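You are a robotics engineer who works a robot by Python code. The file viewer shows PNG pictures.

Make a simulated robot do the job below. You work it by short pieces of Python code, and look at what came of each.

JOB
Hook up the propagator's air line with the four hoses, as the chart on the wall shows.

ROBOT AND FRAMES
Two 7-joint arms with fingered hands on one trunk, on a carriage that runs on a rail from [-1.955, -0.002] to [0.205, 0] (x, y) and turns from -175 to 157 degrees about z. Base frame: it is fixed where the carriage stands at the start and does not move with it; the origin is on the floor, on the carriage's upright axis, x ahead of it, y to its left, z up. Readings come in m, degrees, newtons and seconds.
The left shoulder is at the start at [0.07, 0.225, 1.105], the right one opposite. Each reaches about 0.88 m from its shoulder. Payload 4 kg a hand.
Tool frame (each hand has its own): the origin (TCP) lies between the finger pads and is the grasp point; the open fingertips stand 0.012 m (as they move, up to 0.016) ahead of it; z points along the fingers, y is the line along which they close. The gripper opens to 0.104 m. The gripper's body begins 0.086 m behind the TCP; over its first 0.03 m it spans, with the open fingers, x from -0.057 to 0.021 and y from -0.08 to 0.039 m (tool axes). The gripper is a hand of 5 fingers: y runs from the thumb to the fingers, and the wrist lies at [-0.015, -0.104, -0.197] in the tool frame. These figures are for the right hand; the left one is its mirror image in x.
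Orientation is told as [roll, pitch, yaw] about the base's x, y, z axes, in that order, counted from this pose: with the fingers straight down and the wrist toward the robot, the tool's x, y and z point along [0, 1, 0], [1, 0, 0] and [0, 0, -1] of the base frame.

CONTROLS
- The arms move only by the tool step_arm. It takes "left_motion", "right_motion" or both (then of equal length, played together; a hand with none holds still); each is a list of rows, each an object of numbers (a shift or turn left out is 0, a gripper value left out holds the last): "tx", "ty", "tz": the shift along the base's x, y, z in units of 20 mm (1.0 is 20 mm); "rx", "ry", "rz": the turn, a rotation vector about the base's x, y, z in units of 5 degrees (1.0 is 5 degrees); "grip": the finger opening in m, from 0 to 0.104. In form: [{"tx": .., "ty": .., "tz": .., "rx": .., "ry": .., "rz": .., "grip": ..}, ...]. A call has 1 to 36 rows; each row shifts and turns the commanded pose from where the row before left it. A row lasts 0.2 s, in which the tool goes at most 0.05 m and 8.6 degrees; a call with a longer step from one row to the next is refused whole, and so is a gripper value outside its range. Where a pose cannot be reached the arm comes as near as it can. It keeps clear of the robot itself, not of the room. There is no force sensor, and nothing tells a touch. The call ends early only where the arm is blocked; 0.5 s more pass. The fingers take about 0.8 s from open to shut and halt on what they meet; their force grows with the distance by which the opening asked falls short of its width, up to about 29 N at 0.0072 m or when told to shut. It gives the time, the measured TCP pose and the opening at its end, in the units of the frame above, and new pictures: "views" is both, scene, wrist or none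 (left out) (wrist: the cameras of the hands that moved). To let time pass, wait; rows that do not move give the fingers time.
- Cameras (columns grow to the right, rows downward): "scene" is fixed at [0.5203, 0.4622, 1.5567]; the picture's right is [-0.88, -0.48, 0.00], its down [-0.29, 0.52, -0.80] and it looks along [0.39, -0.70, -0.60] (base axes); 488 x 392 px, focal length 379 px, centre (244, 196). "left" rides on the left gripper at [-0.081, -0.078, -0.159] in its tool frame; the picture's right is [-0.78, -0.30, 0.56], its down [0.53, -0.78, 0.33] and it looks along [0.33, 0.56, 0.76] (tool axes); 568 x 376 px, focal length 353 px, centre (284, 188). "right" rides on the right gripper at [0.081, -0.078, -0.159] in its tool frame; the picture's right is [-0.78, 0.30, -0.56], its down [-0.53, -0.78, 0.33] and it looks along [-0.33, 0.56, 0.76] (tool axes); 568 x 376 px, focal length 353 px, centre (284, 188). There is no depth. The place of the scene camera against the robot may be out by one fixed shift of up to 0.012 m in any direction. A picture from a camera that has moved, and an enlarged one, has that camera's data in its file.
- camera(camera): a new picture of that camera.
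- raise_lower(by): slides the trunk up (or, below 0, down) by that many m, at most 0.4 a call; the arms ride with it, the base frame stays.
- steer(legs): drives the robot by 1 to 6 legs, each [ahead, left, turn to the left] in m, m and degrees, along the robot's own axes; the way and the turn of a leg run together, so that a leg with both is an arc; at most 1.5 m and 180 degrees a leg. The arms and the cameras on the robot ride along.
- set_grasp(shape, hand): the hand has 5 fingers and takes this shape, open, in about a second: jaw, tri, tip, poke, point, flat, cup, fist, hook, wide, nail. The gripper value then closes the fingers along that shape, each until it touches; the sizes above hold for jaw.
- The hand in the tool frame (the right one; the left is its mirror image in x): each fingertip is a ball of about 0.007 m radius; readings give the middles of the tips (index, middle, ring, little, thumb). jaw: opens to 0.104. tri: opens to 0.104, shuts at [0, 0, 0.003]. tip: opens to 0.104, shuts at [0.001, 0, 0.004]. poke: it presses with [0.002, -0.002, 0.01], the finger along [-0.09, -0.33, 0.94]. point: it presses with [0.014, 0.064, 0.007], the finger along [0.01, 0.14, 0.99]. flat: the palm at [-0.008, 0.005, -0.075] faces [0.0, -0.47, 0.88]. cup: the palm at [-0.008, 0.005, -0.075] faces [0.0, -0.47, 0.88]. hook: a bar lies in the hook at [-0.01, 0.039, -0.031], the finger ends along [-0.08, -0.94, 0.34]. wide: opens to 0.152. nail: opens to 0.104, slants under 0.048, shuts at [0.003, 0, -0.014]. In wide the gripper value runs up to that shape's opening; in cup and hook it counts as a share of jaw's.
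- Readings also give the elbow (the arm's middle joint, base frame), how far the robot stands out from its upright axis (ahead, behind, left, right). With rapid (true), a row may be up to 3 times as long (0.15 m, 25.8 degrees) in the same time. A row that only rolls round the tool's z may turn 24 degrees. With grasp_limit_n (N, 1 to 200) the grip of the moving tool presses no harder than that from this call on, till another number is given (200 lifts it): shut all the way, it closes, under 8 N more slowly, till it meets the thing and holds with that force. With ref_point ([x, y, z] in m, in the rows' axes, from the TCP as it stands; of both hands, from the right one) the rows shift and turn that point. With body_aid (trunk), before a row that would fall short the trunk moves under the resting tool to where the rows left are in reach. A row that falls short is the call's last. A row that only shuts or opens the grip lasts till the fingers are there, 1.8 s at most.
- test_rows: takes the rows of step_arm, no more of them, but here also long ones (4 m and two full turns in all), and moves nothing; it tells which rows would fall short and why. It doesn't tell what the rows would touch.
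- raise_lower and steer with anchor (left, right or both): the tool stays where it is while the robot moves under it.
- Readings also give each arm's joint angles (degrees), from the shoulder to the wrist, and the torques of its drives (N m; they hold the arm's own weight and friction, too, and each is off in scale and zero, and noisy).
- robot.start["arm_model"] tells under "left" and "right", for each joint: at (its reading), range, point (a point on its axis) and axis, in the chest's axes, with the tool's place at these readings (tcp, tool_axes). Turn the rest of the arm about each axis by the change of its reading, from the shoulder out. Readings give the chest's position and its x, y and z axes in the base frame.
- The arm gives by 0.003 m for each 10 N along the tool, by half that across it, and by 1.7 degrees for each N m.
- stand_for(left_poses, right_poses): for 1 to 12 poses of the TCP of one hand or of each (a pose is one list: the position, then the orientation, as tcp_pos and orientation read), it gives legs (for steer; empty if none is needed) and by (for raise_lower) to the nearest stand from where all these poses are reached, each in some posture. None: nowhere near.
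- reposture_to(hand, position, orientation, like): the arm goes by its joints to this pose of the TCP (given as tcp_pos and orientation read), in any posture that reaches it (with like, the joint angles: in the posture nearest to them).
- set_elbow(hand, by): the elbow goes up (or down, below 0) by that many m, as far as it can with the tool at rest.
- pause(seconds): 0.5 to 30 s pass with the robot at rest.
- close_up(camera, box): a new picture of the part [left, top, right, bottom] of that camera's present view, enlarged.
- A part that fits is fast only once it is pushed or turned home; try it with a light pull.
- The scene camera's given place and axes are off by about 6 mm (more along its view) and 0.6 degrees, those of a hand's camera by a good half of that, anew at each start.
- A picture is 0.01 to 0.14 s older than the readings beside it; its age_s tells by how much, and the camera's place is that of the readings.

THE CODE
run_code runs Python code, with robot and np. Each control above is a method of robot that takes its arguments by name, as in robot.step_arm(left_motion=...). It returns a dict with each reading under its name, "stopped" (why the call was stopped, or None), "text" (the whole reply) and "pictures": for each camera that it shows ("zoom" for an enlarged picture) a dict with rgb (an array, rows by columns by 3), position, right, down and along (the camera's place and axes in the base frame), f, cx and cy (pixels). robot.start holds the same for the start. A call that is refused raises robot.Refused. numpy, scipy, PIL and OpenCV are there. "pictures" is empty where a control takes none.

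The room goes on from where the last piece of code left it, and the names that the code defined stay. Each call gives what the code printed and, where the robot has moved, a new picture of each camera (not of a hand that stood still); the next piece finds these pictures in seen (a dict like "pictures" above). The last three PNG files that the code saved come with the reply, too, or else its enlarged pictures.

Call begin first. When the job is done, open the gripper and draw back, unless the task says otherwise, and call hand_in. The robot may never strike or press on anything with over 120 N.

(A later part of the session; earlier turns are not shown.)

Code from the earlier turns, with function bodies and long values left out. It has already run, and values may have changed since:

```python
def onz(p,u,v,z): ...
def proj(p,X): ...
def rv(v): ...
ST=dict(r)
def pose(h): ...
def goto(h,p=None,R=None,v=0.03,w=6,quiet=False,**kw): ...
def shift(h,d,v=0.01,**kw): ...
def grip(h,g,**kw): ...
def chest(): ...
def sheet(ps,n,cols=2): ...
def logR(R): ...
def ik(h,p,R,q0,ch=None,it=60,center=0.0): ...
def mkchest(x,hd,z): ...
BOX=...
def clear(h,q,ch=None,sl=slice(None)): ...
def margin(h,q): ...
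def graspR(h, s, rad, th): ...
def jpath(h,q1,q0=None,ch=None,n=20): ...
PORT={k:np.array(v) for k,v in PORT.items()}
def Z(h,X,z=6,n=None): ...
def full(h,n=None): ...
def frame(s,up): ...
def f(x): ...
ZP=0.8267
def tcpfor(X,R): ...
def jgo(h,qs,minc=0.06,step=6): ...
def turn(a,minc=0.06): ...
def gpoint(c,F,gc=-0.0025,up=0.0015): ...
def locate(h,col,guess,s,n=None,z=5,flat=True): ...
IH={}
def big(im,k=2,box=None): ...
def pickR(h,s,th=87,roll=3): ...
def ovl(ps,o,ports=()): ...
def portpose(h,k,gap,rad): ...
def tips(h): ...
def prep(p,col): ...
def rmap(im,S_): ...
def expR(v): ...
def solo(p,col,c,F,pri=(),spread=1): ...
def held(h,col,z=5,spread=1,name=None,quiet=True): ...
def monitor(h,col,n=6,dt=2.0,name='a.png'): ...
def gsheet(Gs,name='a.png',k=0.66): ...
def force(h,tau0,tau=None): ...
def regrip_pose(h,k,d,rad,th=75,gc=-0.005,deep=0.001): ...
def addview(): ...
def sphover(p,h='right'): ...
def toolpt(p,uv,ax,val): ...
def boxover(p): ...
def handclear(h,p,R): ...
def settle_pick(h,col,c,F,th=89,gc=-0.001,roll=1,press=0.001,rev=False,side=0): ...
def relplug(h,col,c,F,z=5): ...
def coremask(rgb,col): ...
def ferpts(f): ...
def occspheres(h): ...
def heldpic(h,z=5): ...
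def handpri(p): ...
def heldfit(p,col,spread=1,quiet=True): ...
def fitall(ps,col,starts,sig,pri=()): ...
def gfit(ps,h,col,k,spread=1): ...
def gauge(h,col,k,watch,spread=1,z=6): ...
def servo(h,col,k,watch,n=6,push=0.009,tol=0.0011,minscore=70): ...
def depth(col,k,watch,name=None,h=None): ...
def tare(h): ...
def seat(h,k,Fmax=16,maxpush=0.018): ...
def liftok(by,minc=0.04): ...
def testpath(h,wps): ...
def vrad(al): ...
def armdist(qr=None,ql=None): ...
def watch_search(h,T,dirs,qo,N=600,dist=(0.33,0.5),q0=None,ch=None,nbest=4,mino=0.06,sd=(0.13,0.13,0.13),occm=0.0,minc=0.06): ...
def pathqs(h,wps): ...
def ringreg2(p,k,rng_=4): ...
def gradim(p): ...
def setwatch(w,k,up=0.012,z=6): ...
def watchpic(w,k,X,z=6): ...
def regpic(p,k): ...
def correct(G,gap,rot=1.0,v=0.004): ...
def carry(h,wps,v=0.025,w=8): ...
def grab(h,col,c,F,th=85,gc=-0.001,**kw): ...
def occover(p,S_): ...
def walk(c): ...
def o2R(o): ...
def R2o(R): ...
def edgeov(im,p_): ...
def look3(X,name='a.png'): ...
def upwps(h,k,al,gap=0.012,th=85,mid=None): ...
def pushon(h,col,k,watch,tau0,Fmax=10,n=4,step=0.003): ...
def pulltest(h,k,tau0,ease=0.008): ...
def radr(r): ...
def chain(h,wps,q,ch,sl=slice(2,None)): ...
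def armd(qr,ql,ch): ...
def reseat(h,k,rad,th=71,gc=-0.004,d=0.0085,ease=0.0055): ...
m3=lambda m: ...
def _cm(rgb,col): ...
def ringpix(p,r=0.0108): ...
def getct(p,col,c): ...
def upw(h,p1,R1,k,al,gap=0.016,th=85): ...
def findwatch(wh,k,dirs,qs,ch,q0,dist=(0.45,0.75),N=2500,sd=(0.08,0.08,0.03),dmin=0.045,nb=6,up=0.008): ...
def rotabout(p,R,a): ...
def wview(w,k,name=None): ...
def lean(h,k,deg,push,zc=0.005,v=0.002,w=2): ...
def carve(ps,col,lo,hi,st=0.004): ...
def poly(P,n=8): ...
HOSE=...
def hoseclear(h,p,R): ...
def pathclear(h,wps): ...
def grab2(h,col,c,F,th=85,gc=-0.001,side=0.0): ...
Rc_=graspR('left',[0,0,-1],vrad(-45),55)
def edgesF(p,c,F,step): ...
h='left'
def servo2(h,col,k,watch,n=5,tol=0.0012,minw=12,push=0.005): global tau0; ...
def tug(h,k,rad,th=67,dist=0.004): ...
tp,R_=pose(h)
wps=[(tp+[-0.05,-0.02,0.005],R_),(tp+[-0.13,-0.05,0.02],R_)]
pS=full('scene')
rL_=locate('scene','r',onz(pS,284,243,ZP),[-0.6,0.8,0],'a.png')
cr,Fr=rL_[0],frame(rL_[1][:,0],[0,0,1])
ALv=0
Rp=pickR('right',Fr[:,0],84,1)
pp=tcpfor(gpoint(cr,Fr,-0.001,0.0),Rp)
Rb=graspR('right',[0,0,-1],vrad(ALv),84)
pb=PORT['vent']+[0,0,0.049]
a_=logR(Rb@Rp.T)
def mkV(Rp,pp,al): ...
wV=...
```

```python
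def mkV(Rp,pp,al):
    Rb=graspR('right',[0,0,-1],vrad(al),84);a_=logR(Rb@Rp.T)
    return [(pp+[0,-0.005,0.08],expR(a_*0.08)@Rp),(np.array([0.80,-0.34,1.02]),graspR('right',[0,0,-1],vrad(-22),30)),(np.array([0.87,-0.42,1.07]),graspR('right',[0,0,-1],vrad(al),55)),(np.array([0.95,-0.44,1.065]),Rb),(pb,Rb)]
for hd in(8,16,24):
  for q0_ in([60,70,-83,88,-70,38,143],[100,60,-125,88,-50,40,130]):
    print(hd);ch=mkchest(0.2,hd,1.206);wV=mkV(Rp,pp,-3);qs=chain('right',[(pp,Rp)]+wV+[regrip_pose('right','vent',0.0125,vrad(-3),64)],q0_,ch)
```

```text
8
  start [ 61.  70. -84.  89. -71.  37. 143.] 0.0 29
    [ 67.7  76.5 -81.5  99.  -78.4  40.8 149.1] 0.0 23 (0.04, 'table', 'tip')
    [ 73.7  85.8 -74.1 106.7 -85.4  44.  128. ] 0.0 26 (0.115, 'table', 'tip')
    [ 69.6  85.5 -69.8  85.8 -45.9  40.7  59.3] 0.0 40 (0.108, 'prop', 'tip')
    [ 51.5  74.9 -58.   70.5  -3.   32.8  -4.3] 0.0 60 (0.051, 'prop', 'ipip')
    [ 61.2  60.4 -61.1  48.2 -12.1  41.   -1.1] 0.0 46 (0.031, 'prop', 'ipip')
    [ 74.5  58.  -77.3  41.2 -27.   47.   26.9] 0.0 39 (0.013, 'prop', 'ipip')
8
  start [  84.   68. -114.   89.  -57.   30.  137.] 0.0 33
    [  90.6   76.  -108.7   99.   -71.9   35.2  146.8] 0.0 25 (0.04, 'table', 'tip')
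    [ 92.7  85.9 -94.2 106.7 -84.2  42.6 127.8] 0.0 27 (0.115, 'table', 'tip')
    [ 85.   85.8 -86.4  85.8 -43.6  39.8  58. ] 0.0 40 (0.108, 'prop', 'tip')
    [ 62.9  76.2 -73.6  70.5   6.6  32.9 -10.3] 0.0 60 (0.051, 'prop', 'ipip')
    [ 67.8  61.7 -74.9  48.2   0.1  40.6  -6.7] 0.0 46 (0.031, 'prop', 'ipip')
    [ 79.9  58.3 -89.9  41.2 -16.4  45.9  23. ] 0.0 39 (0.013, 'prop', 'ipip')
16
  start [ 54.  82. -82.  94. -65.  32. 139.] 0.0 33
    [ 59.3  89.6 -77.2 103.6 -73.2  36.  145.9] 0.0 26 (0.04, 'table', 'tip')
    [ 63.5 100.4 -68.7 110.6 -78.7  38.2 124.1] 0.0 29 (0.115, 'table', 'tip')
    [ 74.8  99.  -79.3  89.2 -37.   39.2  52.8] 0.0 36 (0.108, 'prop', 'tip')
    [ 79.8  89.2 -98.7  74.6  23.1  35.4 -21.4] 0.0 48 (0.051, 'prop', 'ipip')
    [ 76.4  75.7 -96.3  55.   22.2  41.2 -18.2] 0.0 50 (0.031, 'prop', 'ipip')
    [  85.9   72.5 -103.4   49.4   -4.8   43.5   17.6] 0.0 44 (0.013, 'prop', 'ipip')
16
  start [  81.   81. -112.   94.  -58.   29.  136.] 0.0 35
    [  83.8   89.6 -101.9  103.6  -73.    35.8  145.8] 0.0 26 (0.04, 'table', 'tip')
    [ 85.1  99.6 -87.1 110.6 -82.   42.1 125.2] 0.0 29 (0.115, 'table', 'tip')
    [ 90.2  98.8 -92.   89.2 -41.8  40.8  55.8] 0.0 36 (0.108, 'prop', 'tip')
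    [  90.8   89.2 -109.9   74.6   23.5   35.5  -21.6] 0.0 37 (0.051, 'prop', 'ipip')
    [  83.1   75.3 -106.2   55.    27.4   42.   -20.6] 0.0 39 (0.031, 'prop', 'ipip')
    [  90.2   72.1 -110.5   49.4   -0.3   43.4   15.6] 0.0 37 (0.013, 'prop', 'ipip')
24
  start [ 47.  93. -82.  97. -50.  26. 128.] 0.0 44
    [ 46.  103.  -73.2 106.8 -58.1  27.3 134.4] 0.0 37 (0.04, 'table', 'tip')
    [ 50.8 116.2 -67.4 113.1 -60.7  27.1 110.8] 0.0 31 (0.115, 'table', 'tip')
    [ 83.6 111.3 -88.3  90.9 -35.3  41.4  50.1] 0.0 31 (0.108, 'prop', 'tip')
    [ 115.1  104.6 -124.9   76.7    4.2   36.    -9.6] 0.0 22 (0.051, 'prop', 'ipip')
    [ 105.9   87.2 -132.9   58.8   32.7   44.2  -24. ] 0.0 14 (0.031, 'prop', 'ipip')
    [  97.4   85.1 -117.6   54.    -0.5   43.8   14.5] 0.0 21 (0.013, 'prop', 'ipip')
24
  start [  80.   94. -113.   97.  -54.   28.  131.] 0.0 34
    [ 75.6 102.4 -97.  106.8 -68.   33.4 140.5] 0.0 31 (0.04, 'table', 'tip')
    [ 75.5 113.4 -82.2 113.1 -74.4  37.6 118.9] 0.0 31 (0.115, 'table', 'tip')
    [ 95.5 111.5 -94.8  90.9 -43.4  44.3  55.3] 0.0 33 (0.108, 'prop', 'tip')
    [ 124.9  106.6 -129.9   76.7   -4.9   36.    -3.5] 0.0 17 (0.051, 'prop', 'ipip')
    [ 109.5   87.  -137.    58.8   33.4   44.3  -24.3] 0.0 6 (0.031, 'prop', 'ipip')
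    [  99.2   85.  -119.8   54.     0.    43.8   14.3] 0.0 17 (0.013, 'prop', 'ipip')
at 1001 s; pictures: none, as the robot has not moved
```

```python
BOX['hoses']=([0.95,-0.40,0.8],[1.1,-0.05,1.3]);BOX['ghose']=([0.82,-0.25,0.8],[1.0,-0.09,1.015]);BOX['rhose']=([0.86,-0.58,0.8],[1.03,-0.38,1.05])
tp,R_=pose('left');wps=[(tp+[-0.06,0,0.10],R_),(np.array([0.60,-0.45,1.14]),Rc_)]
print(testpath('left',wps),[armdist(ql=q) for q in pathqs('left',wps)[::3]]);carry('left',wps,v=0.03)
ch10=mkchest(0.2,10,1.206);qR,e=ik('right',np.array([0.70,-0.33,1.06]),Rp,[80,80,-95,105,-80,45,140],ch10,center=0.1);print(np.round(qR),e,margin('right',qR))
q0_=np.array(ST['right_joint angles']);print(jpath('right',qR),[armdist(qr=q0_+(qR-q0_)*t) for t in np.linspace(0,1,7)])
cp,cR=chest();print([clear('right',qR,(cp,rv([0,0,t])@cR)) for t in np.linspace(0,79,7)]);print([clear('left',ST['left_joint angles'],(cp,rv([0,0,t])@cR)) for t in np.linspace(0,79,7)])
```

```text
reach True 
    [  97.9   38.3 -107.6   75.2   24.1  -51.8   14. ] 0.0013 28 (0.012, 'rhose', 'tip')
    [ 99.7  65.9 -88.3 129.7  48.8 -55.2  -6.4] 0.0013 14 (0.084, 'rhose', 'tip')
(True, 0.012) [0.25, 0.238, 0.233, 0.25, 0.249, 0.274]
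  [0.8052, -0.6249, 1.0901] [ 106.   35. -123.   75.   28.  -48.   24.] (0.159, 'rhose', 'flange') (0.0304, [[-8.2, 22.5, 3.7], [7.9, 21.1, 4.4], [0.6, -22.1, 2.4]])
  [0.601, -0.4494, 1.1418] [ 130.   62. -123.  130.   46.  -44.    7.] (0.124, 'hoses', 'upper') (0.0304, [[-8.2, 22.5, 3.7], [7.9, 21.1, 4.4], [0.6, -22.1, 2.4]])
[ 87.  95. -79. 109. -66.  65. 154.] 4.167652784797829e-16 17.864507240945045
((0.103, 'wall2', 'cam'), array([-0.0304, -0.7308,  0.9864]), array([ 0.4762, -0.5519,  1.0595])) [0.273, 0.31, 0.31, 0.31, 0.31, 0.31, 0.31]
[(0.318, 'wall2', 'lmcp'), (0.28, 'wall2', 'lmcp'), (0.261, 'wall2', 'wrist'), (0.261, 'wall2', 'wrist'), (0.252, 'table', 'mdip'), (0.198, 'rhose', 'little'), (0.113, 'rhose', 'little')]
[(0.124, 'hoses', 'upper'), (0.183, 'ghose', 'tip'), (0.136, 'ghose', 'idip'), (0.119, 'ghose', 'idip'), (0.153, 'hoses', 'mdip'), (0.25, 'hoses', 'mpip'), (0.332, 'table', 'idip')]
at 1005 s; pictures: scene, left
```

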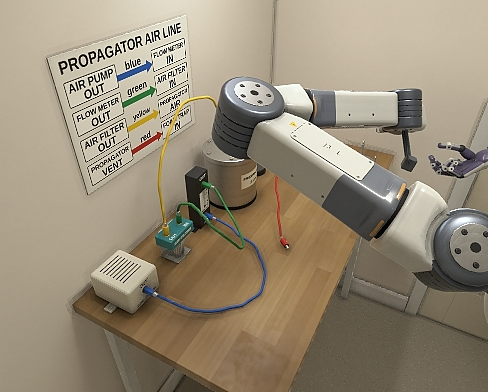

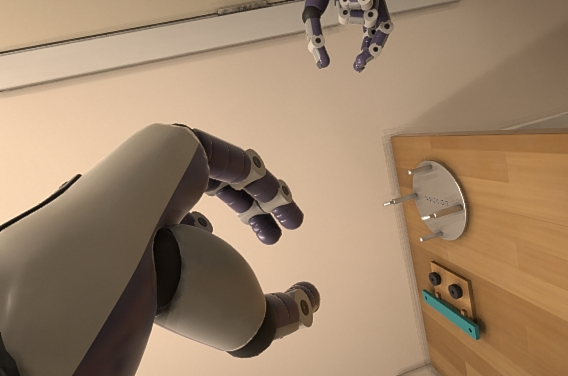

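```python
jgo('right',[qR],minc=0.06);turn(79,minc=0.06)
print(ST['right_tcp_pos'],ST['right_joint angles'],ST['left_tcp_pos'],ST['left_joint angles'])
ALv=-3;wV=mkV(Rp,pp,ALv);rh=BOX.pop('rhose');hh=BOX.pop('hoses')
qsV=chain('right',[(pp,Rp)]+wV,ST['right_joint angles'],chest())
BOX['rhose']=rh;BOX['hoses']=([0.99,-0.37,0.8],[1.1,-0.05,1.3])
_b=dict(BOX)
for k_ in('rhose','ghose','hoses'):BOX.pop(k_)
rs=findwatch('left','vent',[[-0.48,0.87,0.11]],qsV,chest(),ST['left_joint angles'],dist=(0.5,0.7),N=2000,sd=(0.04,0.03,0.012),dmin=0.07,nb=0)
BOX.update(_b);q0_=np.array(ST['left_joint angles']);out=[]
for s_,d_,w in rs:
    c_=jpath('left',w[1])[0]
    if c_[0]>0.05:out.append(w);print(round(s_,2),d_,np.round(w[1]),w[2],np.round(R2o(w[3])),np.round(w[4],2),round(w[5],2),c_,min(armdist(ql=q0_+(w[1]-q0_)*t) for t in np.linspace(0,1,7)))
    if len(out)>5:break
```

```text
right jgo [-0.032, -0.5522, 1.0593] [6.1, -1.1, -30.5] [128.4, 95.7, -117.8, 109.0, -69.0, 68.7, 155.5]
sweep (0.115, 'rhose', 'little', 'right', np.float64(79.0))
[0.2024, 0.0001, 8.2] [0.1991, -0.0011, 1.2077]
[0.6893, -0.3463, 1.0599] [128.4, 95.6, -117.8, 108.9, -69.0, 68.7, 155.3] [0.7261, 0.2948, 1.1415] [130.7, 61.6, -124.6, 129.8, 45.0, -44.1, 7.5]
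  start [  86.   68. -117.   89.  -55.   28.  135.] 0.0 30
    [  92.8   76.  -111.7   99.2  -71.5   34.3  146.8] 0.0 25 (0.001, 'ghose', 'mpip')
    [ 94.1  86.1 -95.9 106.8 -84.6  42.3 128.3] 0.0 27 (0.011, 'ghose', 'mpip')
    [ 86.   86.1 -87.8  86.  -43.2  39.4  57.6] 0.0 40 (0.065, 'ghose', 'ipip')
    [ 63.7  76.5 -75.2  70.5   8.   32.8 -11.4] 0.0 60 (0.051, 'prop', 'ipip')
    [ 68.3  62.  -76.4  48.2   1.6  40.5  -7.5] 0.0 46 (0.031, 'prop', 'ipip')
{'ik': 42, 'arm/scene': 9}
1.66 0.153 [ 90.   7. -99.  69.   6.   8.  15.] [ 0.9023 -0.1132  1.1088] [  72.  -10. -111.] [-0.48  0.87  0.11] 0.52 (0.077, 'hoses', 'tip') 0.214
1.67 0.158 [ 76.   8. -78.  71. -14.   6.  19.] [ 0.9004 -0.1181  1.135 ] [  81.  -19. -112.] [-0.5   0.86  0.1 ] 0.5 (0.082, 'hoses', 'tip') 0.212
1.67 0.139 [  92.    7. -100.   75.   -6.    2.    6.] [ 0.8889 -0.1234  1.1193] [  85.   10. -114.] [-0.46  0.88  0.11] 0.52 (0.08, 'ghose', 'ipip') 0.196
1.68 0.193 [ 77.   7. -78.  68. -12.   4.  23.] [ 0.9303 -0.0947  1.1429] [  77.  -24. -105.] [-0.47  0.87  0.13] 0.5 (0.056, 'hoses', 'tip') 0.244
1.69 0.199 [ 77.  14. -82.  72.  -1.  10.  22.] [ 0.9049 -0.0727  1.1177] [  70.  -29. -108.] [-0.48  0.87  0.1 ] 0.54 (0.079, 'hoses', 'tip') 0.256
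1.7 0.215 [ 71.  14. -72.  76. -13.   6.  27.] [ 0.9066 -0.0621  1.139 ] [  75.  -32. -107.] [-0.49  0.87  0.11] 0.54 (0.08, 'hoses', 'tip') 0.266
at 1019 s; pictures: scene, right, left
```

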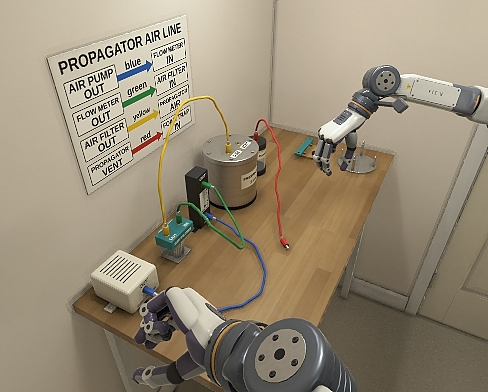

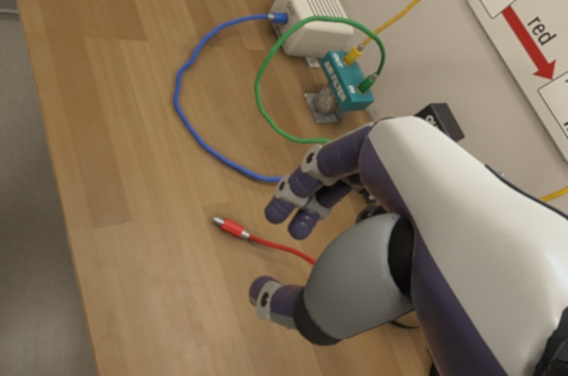

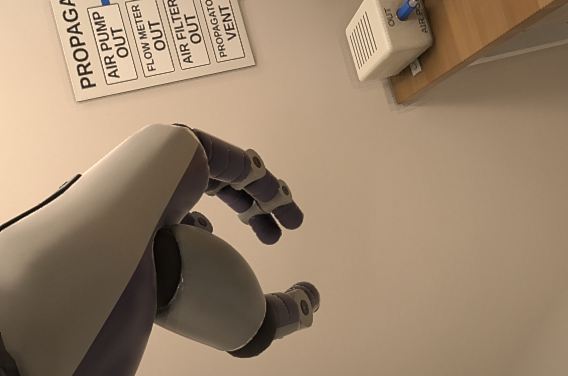

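```python
wW=out[0];jgo('left',[wW[1]],minc=0.05);print(clear('left',ST['left_joint angles']))
r_=setwatch('left','vent');pw=wview('left','vent');u_=proj(pw,PORT['vent']).astype(int)
for k_ in('rhose','ghose','hoses'):BOX.pop(k_)
h='right';grip(h,0.028,grasp_limit_n=200)
wps=[(pp+[-0.03,0,0.14],Rp),(pp+[-0.005,0,0.06],Rp)];print(testpath(h,wps),[armdist(qr=q) for q in pathqs(h,wps)[::3]]);carry(h,wps,v=0.025)
r2=locate(h,'r',cr,Fr[:,0],flat=False)
sheet([r_,big(np.asarray(pw['rgb']).astype(np.uint8),3,(u_[0]-94,u_[1]-62,u_[0]+95,u_[1]+63)),r2[2],full('left')],'a.png')
```

```text
left jgo [0.9036, -0.112, 1.1084] [72.4, -9.9, -111.6] [91.9, 7.2, -101.2, 69.4, 19.1, 8.3, 4.1]
(0.08, 'hoses', 'tip')
watch left vent (array([ 0.48, -0.27]), 0.08, 1, 0) 0.36
opening 0.0288 [[0.0091, 0.0214, 0.0039], [-0.0085, 0.0217, 0.0044], [-0.025, -0.007, -0.055], [-0.0357, -0.0079, -0.0614], [-0.0002, -0.0214, 0.0028]]
reach True 
    [ 100.9   80.1 -109.8  103.8  -69.6   46.9  155.3] 0.0 17 (0.154, 'table', 'tip')
    [  86.7   73.7 -107.1   94.8  -65.9   37.6  146.6] 0.0 19 (0.074, 'table', 'tip')
(True, 0.074) [0.203, 0.175, 0.149, 0.147, 0.159, 0.176]
  [0.7483, -0.2754, 0.9682] [ 114.   79. -125.  104.  -66.   44.  154.] (0.209, 'prop', 'flange') (0.0288, [[9.1, 21.4, 3.9], [-8.5, 21.7, 4.4], [-0.2, -21.4, 2.8]])
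  [0.7745, -0.2781, 0.8911] [ 101.   72. -125.   95.  -59.   33.  143.] (0.162, 'prop', 'flange') (0.0288, [[9.1, 21.4, 3.9], [-8.5, 21.7, 4.4], [-0.2, -21.4, 2.8]])
right r c [ 0.7791 -0.2745  0.8273] s [-0.7535  0.6574  0.0033] roll -0.4 (0.95, 0.003) rel tcp [  4.5   3.3 -63.5]
at 1027 s; pictures: scene, right, left, a.png
```

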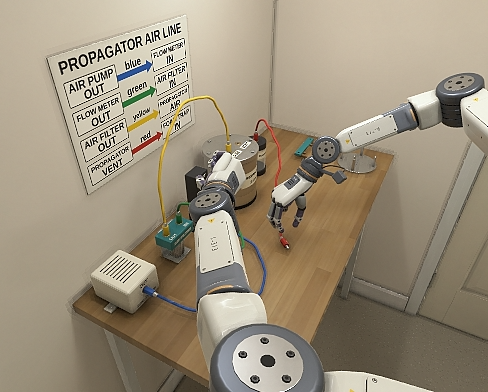

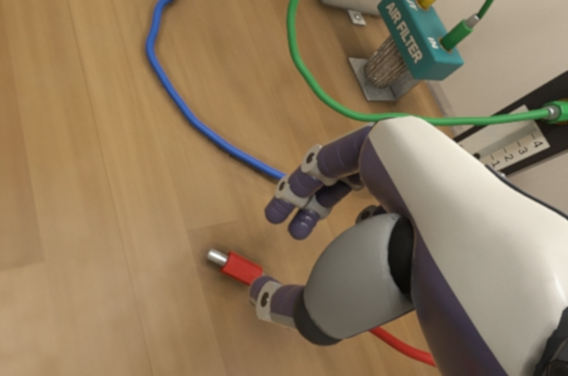

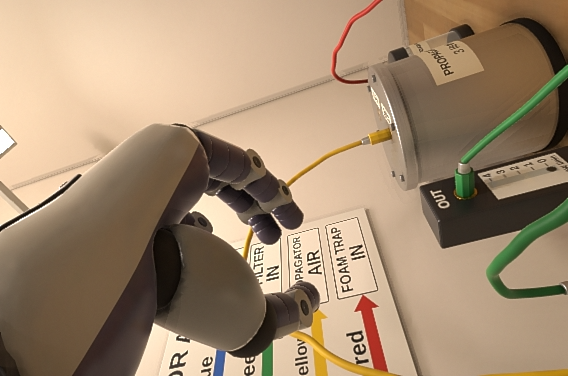

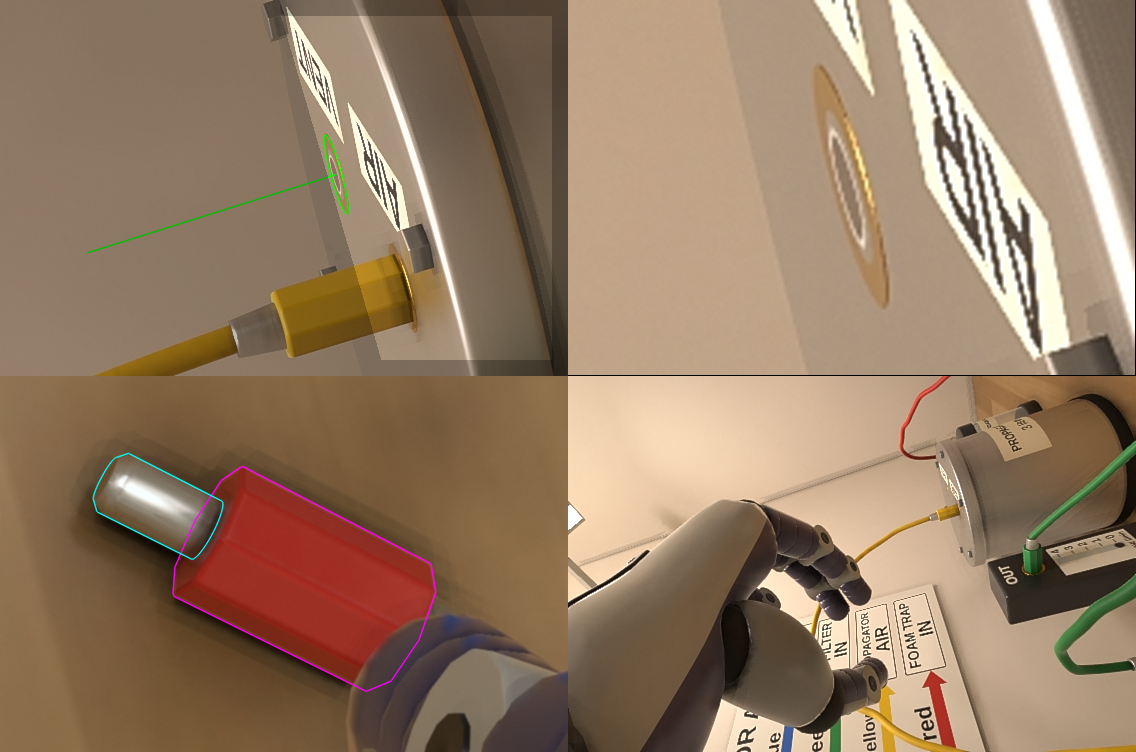

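```python
cr,Fr=r2[0].copy(),r2[1];cr[2]=ZP;Rp=pickR(h,Fr[:,0],84,1);pp=tcpfor(gpoint(cr,Fr,-0.001,0.0),Rp)
gv=lambda al,th:graspR('right',[0,0,-1],vrad(al),th)
Rb=gv(ALv,84)
wV=[(pp+[0,-0.005,0.09],gv(-41,12)),(np.array([0.78,-0.30,1.08]),gv(-38,32)),(np.array([0.86,-0.41,1.12]),gv(-22,45)),(np.array([0.93,-0.45,1.10]),gv(ALv-3,68)),(np.array([0.965,-0.445,1.065]),Rb)]
print(testpath(h,[(pp,Rp)]+wV+[(pb,Rb)]),[armdist(qr=q) for q in pathqs(h,[(pp,Rp)]+wV)[::4]]);print(pathclear(h,[(pp,Rp)]+wV+[(pb,Rb)]))
print(np.round(np.array(pathqs(h,[(pp,Rp)]+wV))[::3,4:]).tolist())
```

```text
reach True 
    [  86.5   67.8 -117.8   88.4  -54.3   29.   135. ] 0.0028 25 (0.014, 'table', 'tip')
    [  96.8   76.7 -113.7  107.9 -100.6   34.9  170. ] 0.0047 2 (0.044, 'table', 'tip')
    [  89.9   83.7  -80.7  120.2 -109.6   56.6  167.7] 0.007 2 (0.13, 'table', 'tip')
    [ 87.5  85.1 -76.5  95.3 -81.7  46.1 112.2] 0.0028 14 (0.155, 'prop', 'tip')
    [ 73.3  80.4 -73.   75.1 -34.2  34.9  40.3] 0.0028 52 (0.099, 'prop', 'ipip')
    [ 56.1  72.7 -61.9  65.3  -4.1  35.3  -3.3] 0.0028 63 (0.048, 'prop', 'ipip')
    [ 62.2  61.  -63.7  47.9  -9.5  41.4  -2.5] 0.0028 46 (0.031, 'prop', 'ipip')
(True, 0.014) [0.18, 0.202, 0.209, 0.176, 0.142, 0.122, 0.132, 0.172, 0.214, 0.235, 0.254, 0.255]
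[((74, 'g', 'mpip'), (8, 'table', 'mdip')), ((92, 'g', 'mpip'), (97, 'table', 'idip')), ((136, 'y', 'mdip'), (137, 'prop', 'idip')), ((89, 'y', 'mdip'), (87, 'prop', 'idip')), ((56, 'y', 'mdip'), (47, 'prop', 'idip')), ((18, 'y', 'mpip'), (31, 'prop', 'idip'))]
[[-60.0, 33.0, 144.0], [-61.0, 33.0, 142.0], [-61.0, 32.0, 140.0], [-72.0, 31.0, 148.0], [-89.0, 34.0, 161.0], [-102.0, 39.0, 170.0], [-108.0, 47.0, 170.0], [-109.0, 54.0, 169.0], [-108.0, 56.0, 161.0], [-98.0, 50.0, 142.0], [-87.0, 47.0, 120.0], [-75.0, 40.0, 99.0], [-58.0, 35.0, 72.0], [-39.0, 36.0, 43.0], [-27.0, 34.0, 27.0], [-18.0, 34.0, 12.0]]
at 1027 s; pictures: scene
```

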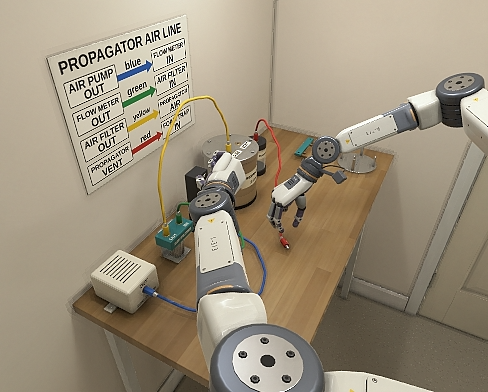

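```python
wV=[(pp+[0,-0.015,0.09],gv(-32,8)),(np.array([0.79,-0.33,1.07]),gv(-25,28)),(np.array([0.86,-0.41,1.12]),gv(-20,45)),(np.array([0.93,-0.45,1.10]),gv(ALv-3,68)),(np.array([0.965,-0.445,1.065]),Rb)]
ok,_=testpath(h,[(pp,Rp)]+wV+[(pb,Rb)]);Q_=np.array(pathqs(h,[(pp,Rp)]+wV));print(Q_[:,6].max(),np.abs(Q_[:,5]).min());assert ok and Q_[:,6].max()<166
ps0,o0=grab2(h,'r',cr,Fr,th=84);ims=ovl(ps0,o0)
assert o0[3][0]>60 and abs(IH[h][0][2]-0.005)<0.004
for w_ in wV:
    carry(h,[w_],v=0.03,w=8);ims.append(Z('scene',[0.92,-0.42,1.05],2))
ps1,o1=held(h,'r')
sheet(ims+ovl(ps1,o1)+[full('left')],'a.png',3)
```

```text
reach True 
    [  86.5   67.8 -117.8   88.4  -54.3   29.   135. ] 0.0028 25 (0.014, 'table', 'tip')
    [  96.    76.3 -112.4  100.7  -76.3   37.8  142.6] 0.0028 29 (0.044, 'table', 'tip')
    [100.2  86.  -92.9 109.  -85.1  51.4 136.2] 0.0028 29 (0.129, 'table', 'tip')
    [ 97.1  85.3 -86.9  94.2 -77.2  45.4 107.6] 0.0028 38 (0.155, 'prop', 'tip')
    [ 80.6  80.6 -81.9  75.1 -30.8  34.2  38.2] 0.0028 53 (0.099, 'prop', 'ipip')
    [ 61.9  73.5 -70.3  65.4   1.5  35.2  -6.6] 0.0028 63 (0.048, 'prop', 'ipip')
    [ 65.9  61.7 -71.3  48.   -2.9  41.1  -5.5] 0.0028 46 (0.031, 'prop', 'ipip')
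143.98575819967843 31.463569952575586
right at [ 0.7783 -0.2768  0.8496] [6.2, -1.1, 48.8] err mm [-1.8 -1.4 -0.6] deg 0.24 q [93.0, 68.7, -122.9, 90.5, -53.5, 29.4, 136.1]
 plug [ 0.7777 -0.2758  0.8273] [-0.746  0.666 -0.019] [192.9] err [ 0.2  0.6 19.2] deg [0.2 0.1 0.6]
 plug [ 0.7781 -0.2754  0.8272] [-0.748  0.664 -0.018] [199.4] err [-0.1  0.8  5.8] deg [0. 0. 0.]
 plug [ 0.7784 -0.275   0.8273] [-0.749  0.663 -0.013] [209.0] err [-0.3 -0.3  2. ] deg [0. 0. 0.]
opening 0.0144 [[0.0086, 0.0118, 0.0049], [-0.0095, 0.0157, 0.0031], [-0.025, -0.007, -0.055], [-0.0357, -0.0079, -0.0614], [0.0003, -0.0158, 0.0024]]
  c [ 0.6 -1.7  5.8] s [ 0.992 -0.119  0.047] tip [26.4 -4.8  7. ] [-0.  0.] [139.0]
  [0.7789, -0.289, 0.9198] [ 107.   75. -126.  101.  -74.   34.  142.] (0.181, 'prop', 'flange') (0.0072, [[8.9, 9.3, 4.9], [-8.0, 10.9, 3.8], [-1.3, -14.0, 2.5]])
  [0.7917, -0.3301, 1.0717] [ 119.   86. -113.  109.  -84.   50.  137.] (0.27, 'prop', 'flange') (0.0078, [[9.4, 7.3, 4.1], [-7.6, 10.7, 3.3], [-0.5, -14.8, 2.7]])
  [0.8611, -0.4103, 1.1203] [ 117.   85. -109.   94.  -76.   43.  108.] (0.261, 'prop', 'flange') (0.0073, [[8.0, 9.1, 5.2], [-8.9, 10.6, 4.7], [-0.5, -14.8, 2.7]])
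  [0.9288, -0.4505, 1.0985] [  98.   81. -103.   75.  -23.   32.   33.] (0.195, 'prop', 'flange') (0.0062, [[7.9, 8.5, 5.5], [-7.7, 10.8, 4.8], [-0.8, -13.6, 3.7]])
  [0.9649, -0.4428, 1.066] [ 76.  74. -90.  66.  16.  35. -16.] (0.131, 'prop', 'flange') (0.0066, [[7.9, 8.5, 5.5], [-7.7, 10.8, 4.8], [-0.8, -13.6, 3.7]])
  c [ 0.1 -1.2  6.6] s [ 0.988 -0.109  0.109] tip [25.8 -4.   9.4] [-0.  0.] [132.1]
at 1039 s; pictures: scene, right, a.png
```

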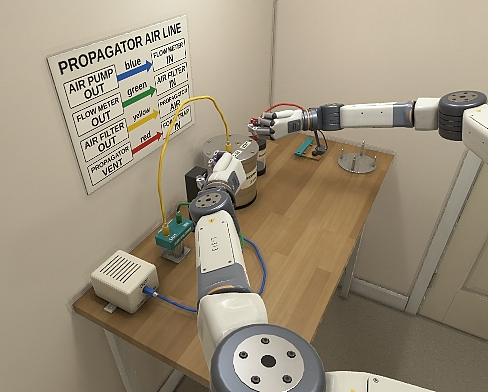

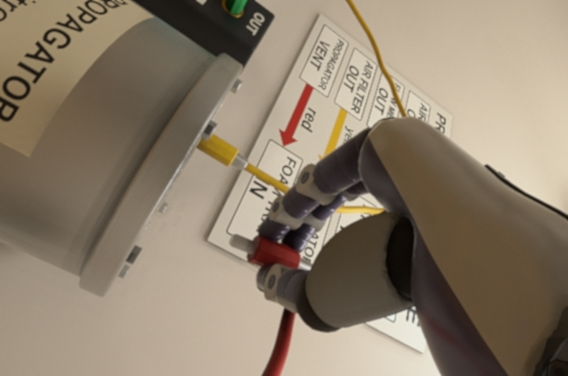

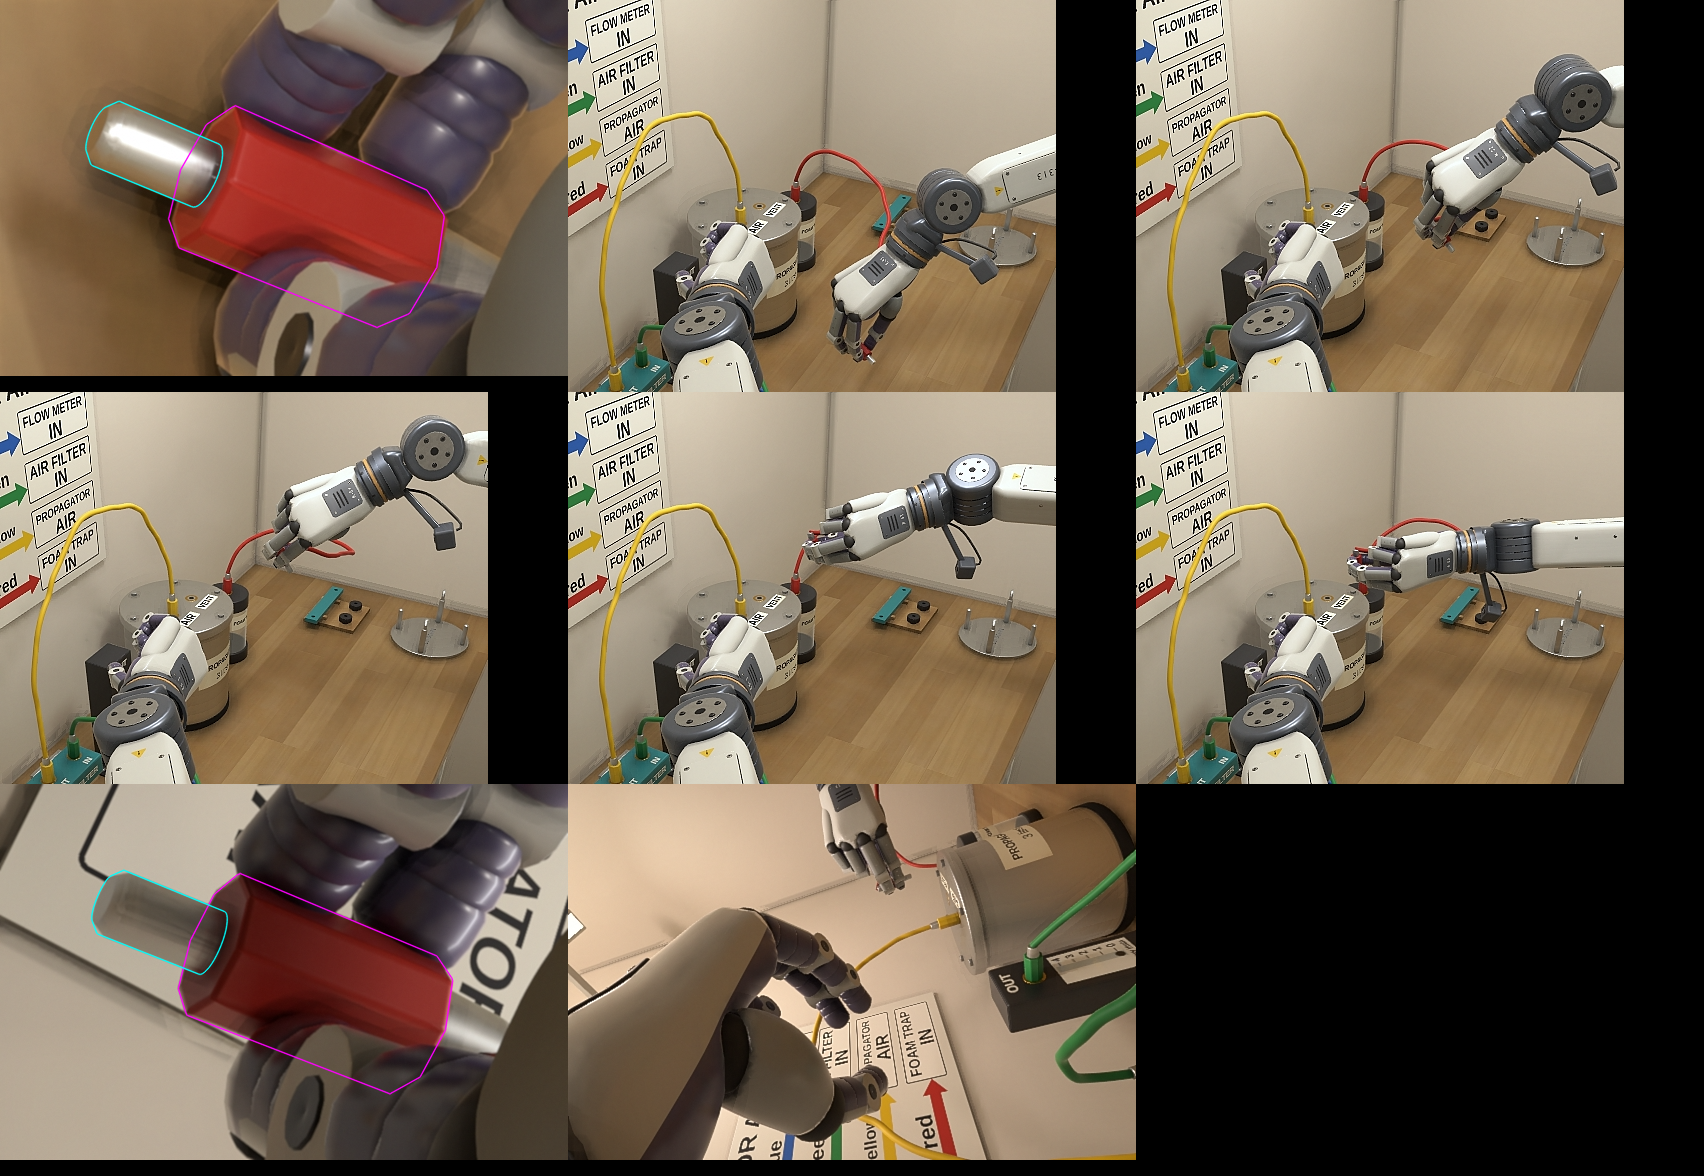

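```python
pt,Rt=portpose(h,'vent',0.019,vrad(ALv));print(handclear(h,pt,Rt),hoseclear(h,pt,Rt));assert handclear(h,pt,Rt)[0][0]>8
goto(h,pt,Rt,v=0.015,w=5)
G=gauge(h,'r','vent',['left']);Gs=[G]
good=lambda G:np.linalg.norm(G['ang'])<8 and G['o'][3][-1]>80 and G['o'][3][0]>12 and np.linalg.norm(G['lat'])<0.008
if good(G):
    correct(G,0.004,0.8,v=0.006);keep=(IH[h][0].copy(),IH[h][1].copy());tau0=tare(h);Gs.append(gauge(h,'r','vent',['left']))
print(handclear(h,*pose(h)),tips(h));gsheet(Gs,k=1)
```

```text
[(30, 'prop', 'idip'), (120, 'wall', 'mdip'), (123, 'trap', 'tip')] (23, 'y', 'idip')
right at [ 1.0112 -0.4376  1.0469] [-83.5, -5.9, 86.7] err mm [ 1.  -0.7  1.1] deg 0.59 q [72.6, 63.3, -88.7, 49.2, 19.1, 42.4, -13.5]
  c [ 0.1 -1.3  6.6] s [ 0.989 -0.102  0.108] tip [25.8 -4.   9.4] [-0.  0.] [125.8]
t 1040.6 gap 19.1 lat [-2.77 -1.33  0.  ] turn [ 0.5 -1.8  0. ] shifts [ 0.  -0.   0.2  0. ] [40.4, 103.7] reg [([0.0, -0.1], 0.95)] in hand [ 1.3 -2.3  4.6] [ 0.99 -0.11  0.08] 0.6
  c [-0.5 -1.3  6.2] s [ 0.974 -0.2   -0.104] tip [24.8 -6.5  3.5] [-0.  0.] [54.6]
t 1041.7 gap 2.2 lat [ 0.06 -0.11  0.  ] turn [-0.3 -0.4  0. ] shifts [-0.  -0.  -0.7 -0.4] [53.1, 47.8] reg [([-0.5, -0.1], 0.95)] in hand [ 1.3 -1.8  5.6] [ 0.99 -0.11  0.08] 0.6
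[(14, 'prop', 'idip'), (108, 'table', 'cam'), (110, 'trap', 'tip')] (0.0066, [[7.9, 8.5, 5.5], [-7.7, 10.8, 4.8], [-0.8, -13.6, 3.7]])
at 1042 s; pictures: scene, right, a.png
```

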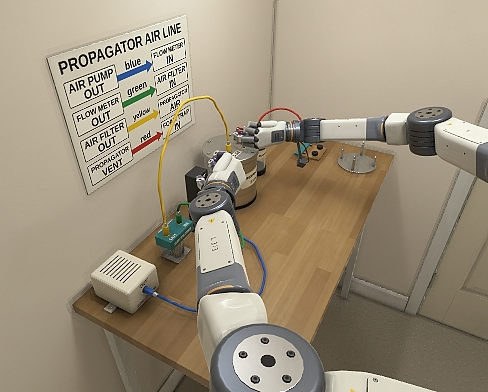

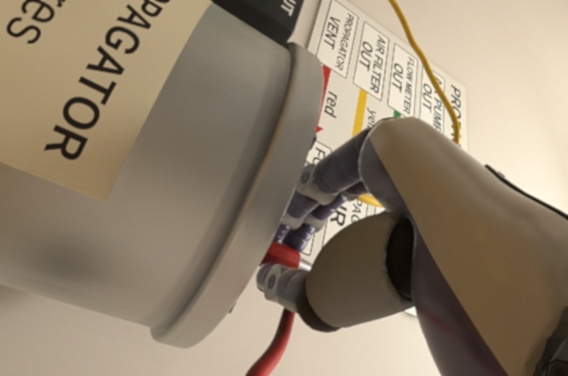

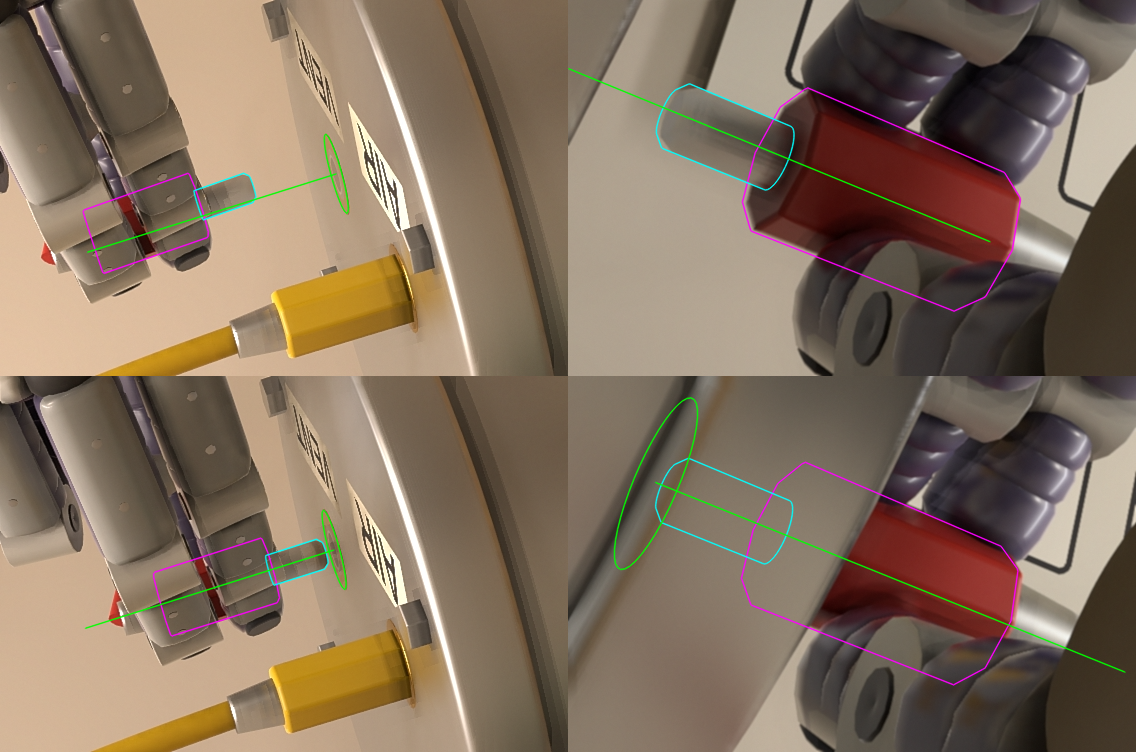

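```python
shift(h,[0,0,-0.007],0.003);Fo=force(h,tau0);print(np.round(Fo,1));ims=[wview('left','vent')]
if -Fo[2]<5.5:
    for i in range(4):
        lean(h,'vent',4 if i<2 else 0,0.003);Fo=force(h,tau0);print(np.round(Fo,1));ims.append(wview('left','vent'))
        if -Fo[2]>8:break
sheet(ims+[heldpic(h)],'a.png')
```

```text
[-0.5 -0.7 -1.9]
theta 81.5 (0.0066, [[7.9, 8.5, 5.5], [-7.7, 10.8, 4.8], [-0.8, -13.6, 3.7]]) (9, 'prop', 'idip')
[ 0.1 -1.1 -4. ]
theta 77.3 (0.0065, [[7.9, 8.5, 5.5], [-7.7, 10.8, 4.8], [-2.3, -13.8, 2.9]]) (7, 'prop', 'idip')
[-0.1 -0.4 -5. ]
theta 77.3 (0.0065, [[7.9, 8.5, 5.5], [-7.7, 10.8, 4.8], [-2.3, -13.8, 2.9]]) (5, 'prop', 'idip')
[ 1.7 -1.4 -8. ]
theta 77.4 (0.0064, [[7.9, 8.5, 5.5], [-7.7, 10.8, 4.8], [-3.5, -14.0, 2.7]]) (4, 'prop', 'idip')
[ 1.3 -1.  -9.9]
at 1045 s; pictures: scene, right, a.png
```

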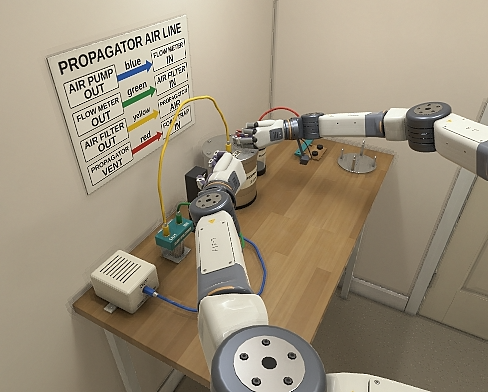

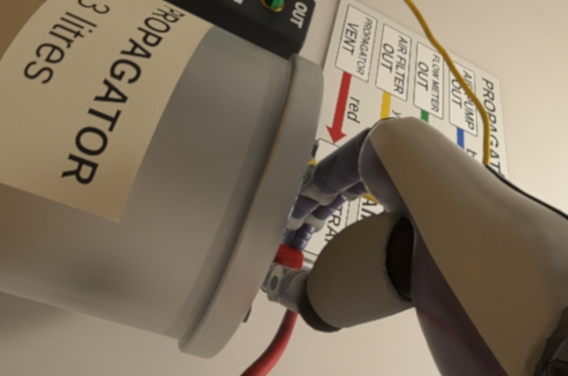

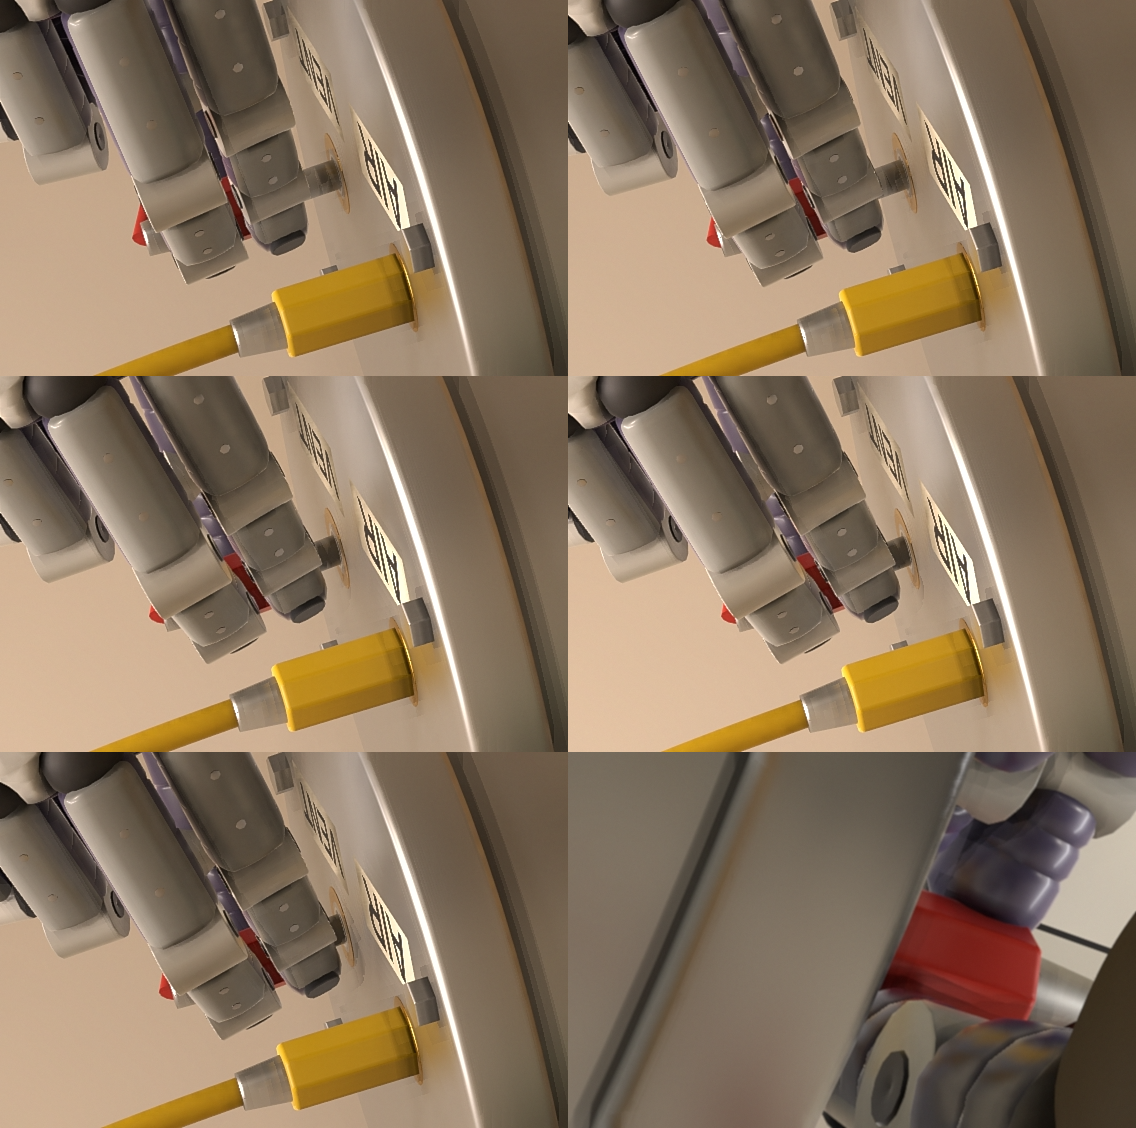

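```python
reseat(h,'vent',vrad(ALv),th=65,gc=-0.004,ease=0.006)
depth('r','vent',['left','right'],'a.png',h=h);print(hoseclear(h,*pose(h)))
```

```text
opening 0.0285 [[0.009, 0.0198, 0.0044], [-0.0089, 0.0203, 0.0037], [-0.0254, -0.007, -0.056], [-0.0355, -0.0079, -0.0615], [-0.0006, -0.023, 0.0034]]
[(8, 'prop', 'idip'), (109, 'trap', 'tip'), (113, 'wall', 'mdip')] [(3, 'prop', 'idip'), (106, 'trap', 'tip'), (113, 'wall', 'mdip')]
right fine err mm [0.4 0.4 2.2] deg [ 0.  -0.6 -0.2]
vent depth mm 6.9 tilt [-0.4 -0.2  0. ] [7.6, 96.7] [6.9, 6.8, 6.9] [([-0.0, -0.2], 0.95), (0.0, 0.0)]
(16, 'y', 'mpip')
at 1051 s; pictures: scene, right, a.png
```

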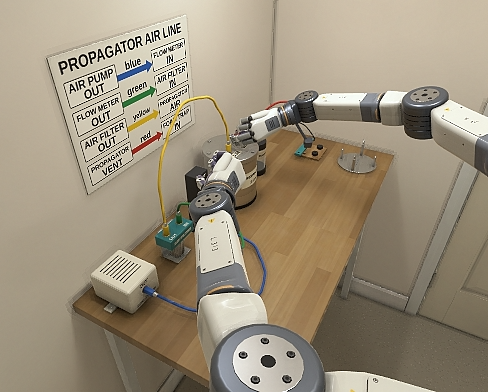

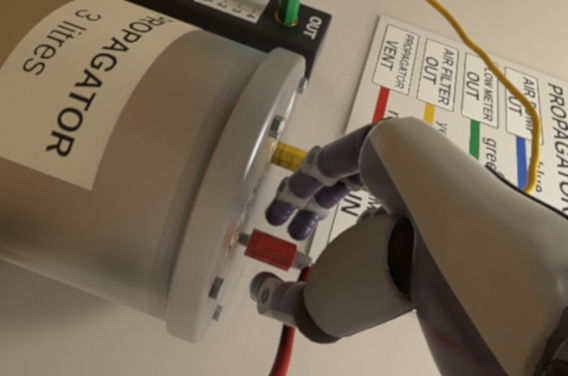

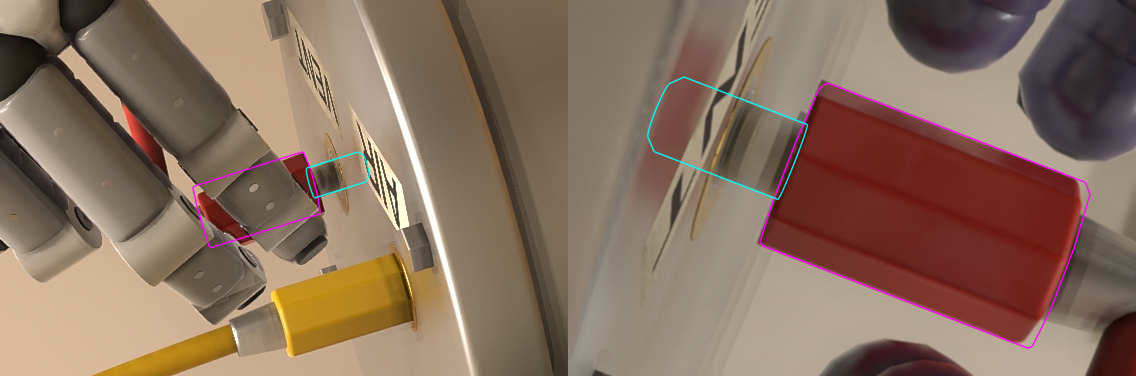

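```python
seat(h,'vent',maxpush=0.024)
shift(h,vrad(ALv)*0.03+[0,0,0.01],0.006)
depth('r','vent',['left','right'],'a.png',h=h)
```

```text
opening 0.0102 [[0.0094, 0.0115, 0.0037], [-0.007, 0.0115, 0.0046], [-0.0238, -0.0071, -0.0631], [-0.0361, -0.0068, -0.0694], [0.0022, -0.0128, 0.0018]]
  push 3.0 moved 0.5 F along 6.6 [ 0.6 -1.4 -6.6]
  push 6.0 moved 1.4 F along 8.8 [ 0.2 -1.5 -8.8]
  push 9.0 moved 3.2 F along 10.9 [ -0.3  -2.3 -10.9]
  push 12.0 moved 7.9 F along 10.0 [  0.6  -2.4 -10. ]
  push 15.0 moved 8.2 F along 12.3 [  0.1  -1.9 -12.3]
  push 18.0 moved 7.6 F along 14.9 [  0.3  -1.7 -14.9]
  push 21.0 moved 8.1 F along 18.1 [  0.1  -2.3 -18.1]
  hold 21.0 moved 8.3 F along 19.1 [  0.2  -2.2 -19.1]
  ease 10.5 moved 8.0 F along 6.1 [ 0.6 -3.  -6.1]
  pull 8.5 moved 7.6 F along 4.3 [ 0.9 -2.5 -4.3]
  pull 6.5 moved 7.5 F along 2.8 [ 0.  -2.6 -2.8]
  pull 4.5 moved 7.1 F along 0.5 [ 0.6 -2.8 -0.5]
  pull 2.5 moved 6.6 F along -2.5 [ 0.8 -2.9  2.5]
  rest 5.5 moved 6.8 F along 0.9 [ 1.3 -2.8 -0.9]
(0.0102, [[10.3, 10.9, 4.1], [-7.0, 11.5, 4.6], [-0.1, -13.0, 2.9]])
opening 0.0291 [[0.0088, 0.0214, 0.0042], [-0.0081, 0.0213, 0.0047], [-0.0251, -0.0079, -0.0545], [-0.0351, -0.0082, -0.0626], [0.0006, -0.0223, 0.0027]]
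vent depth mm 10.2 tilt [-1.8 -1.4  0. ] [62.0, 62.4] [13.0, 13.0, 13.7] [([0.2, 0.2], 0.95), (0.09, 0.0)]
at 1064 s; pictures: scene, right, a.png
```

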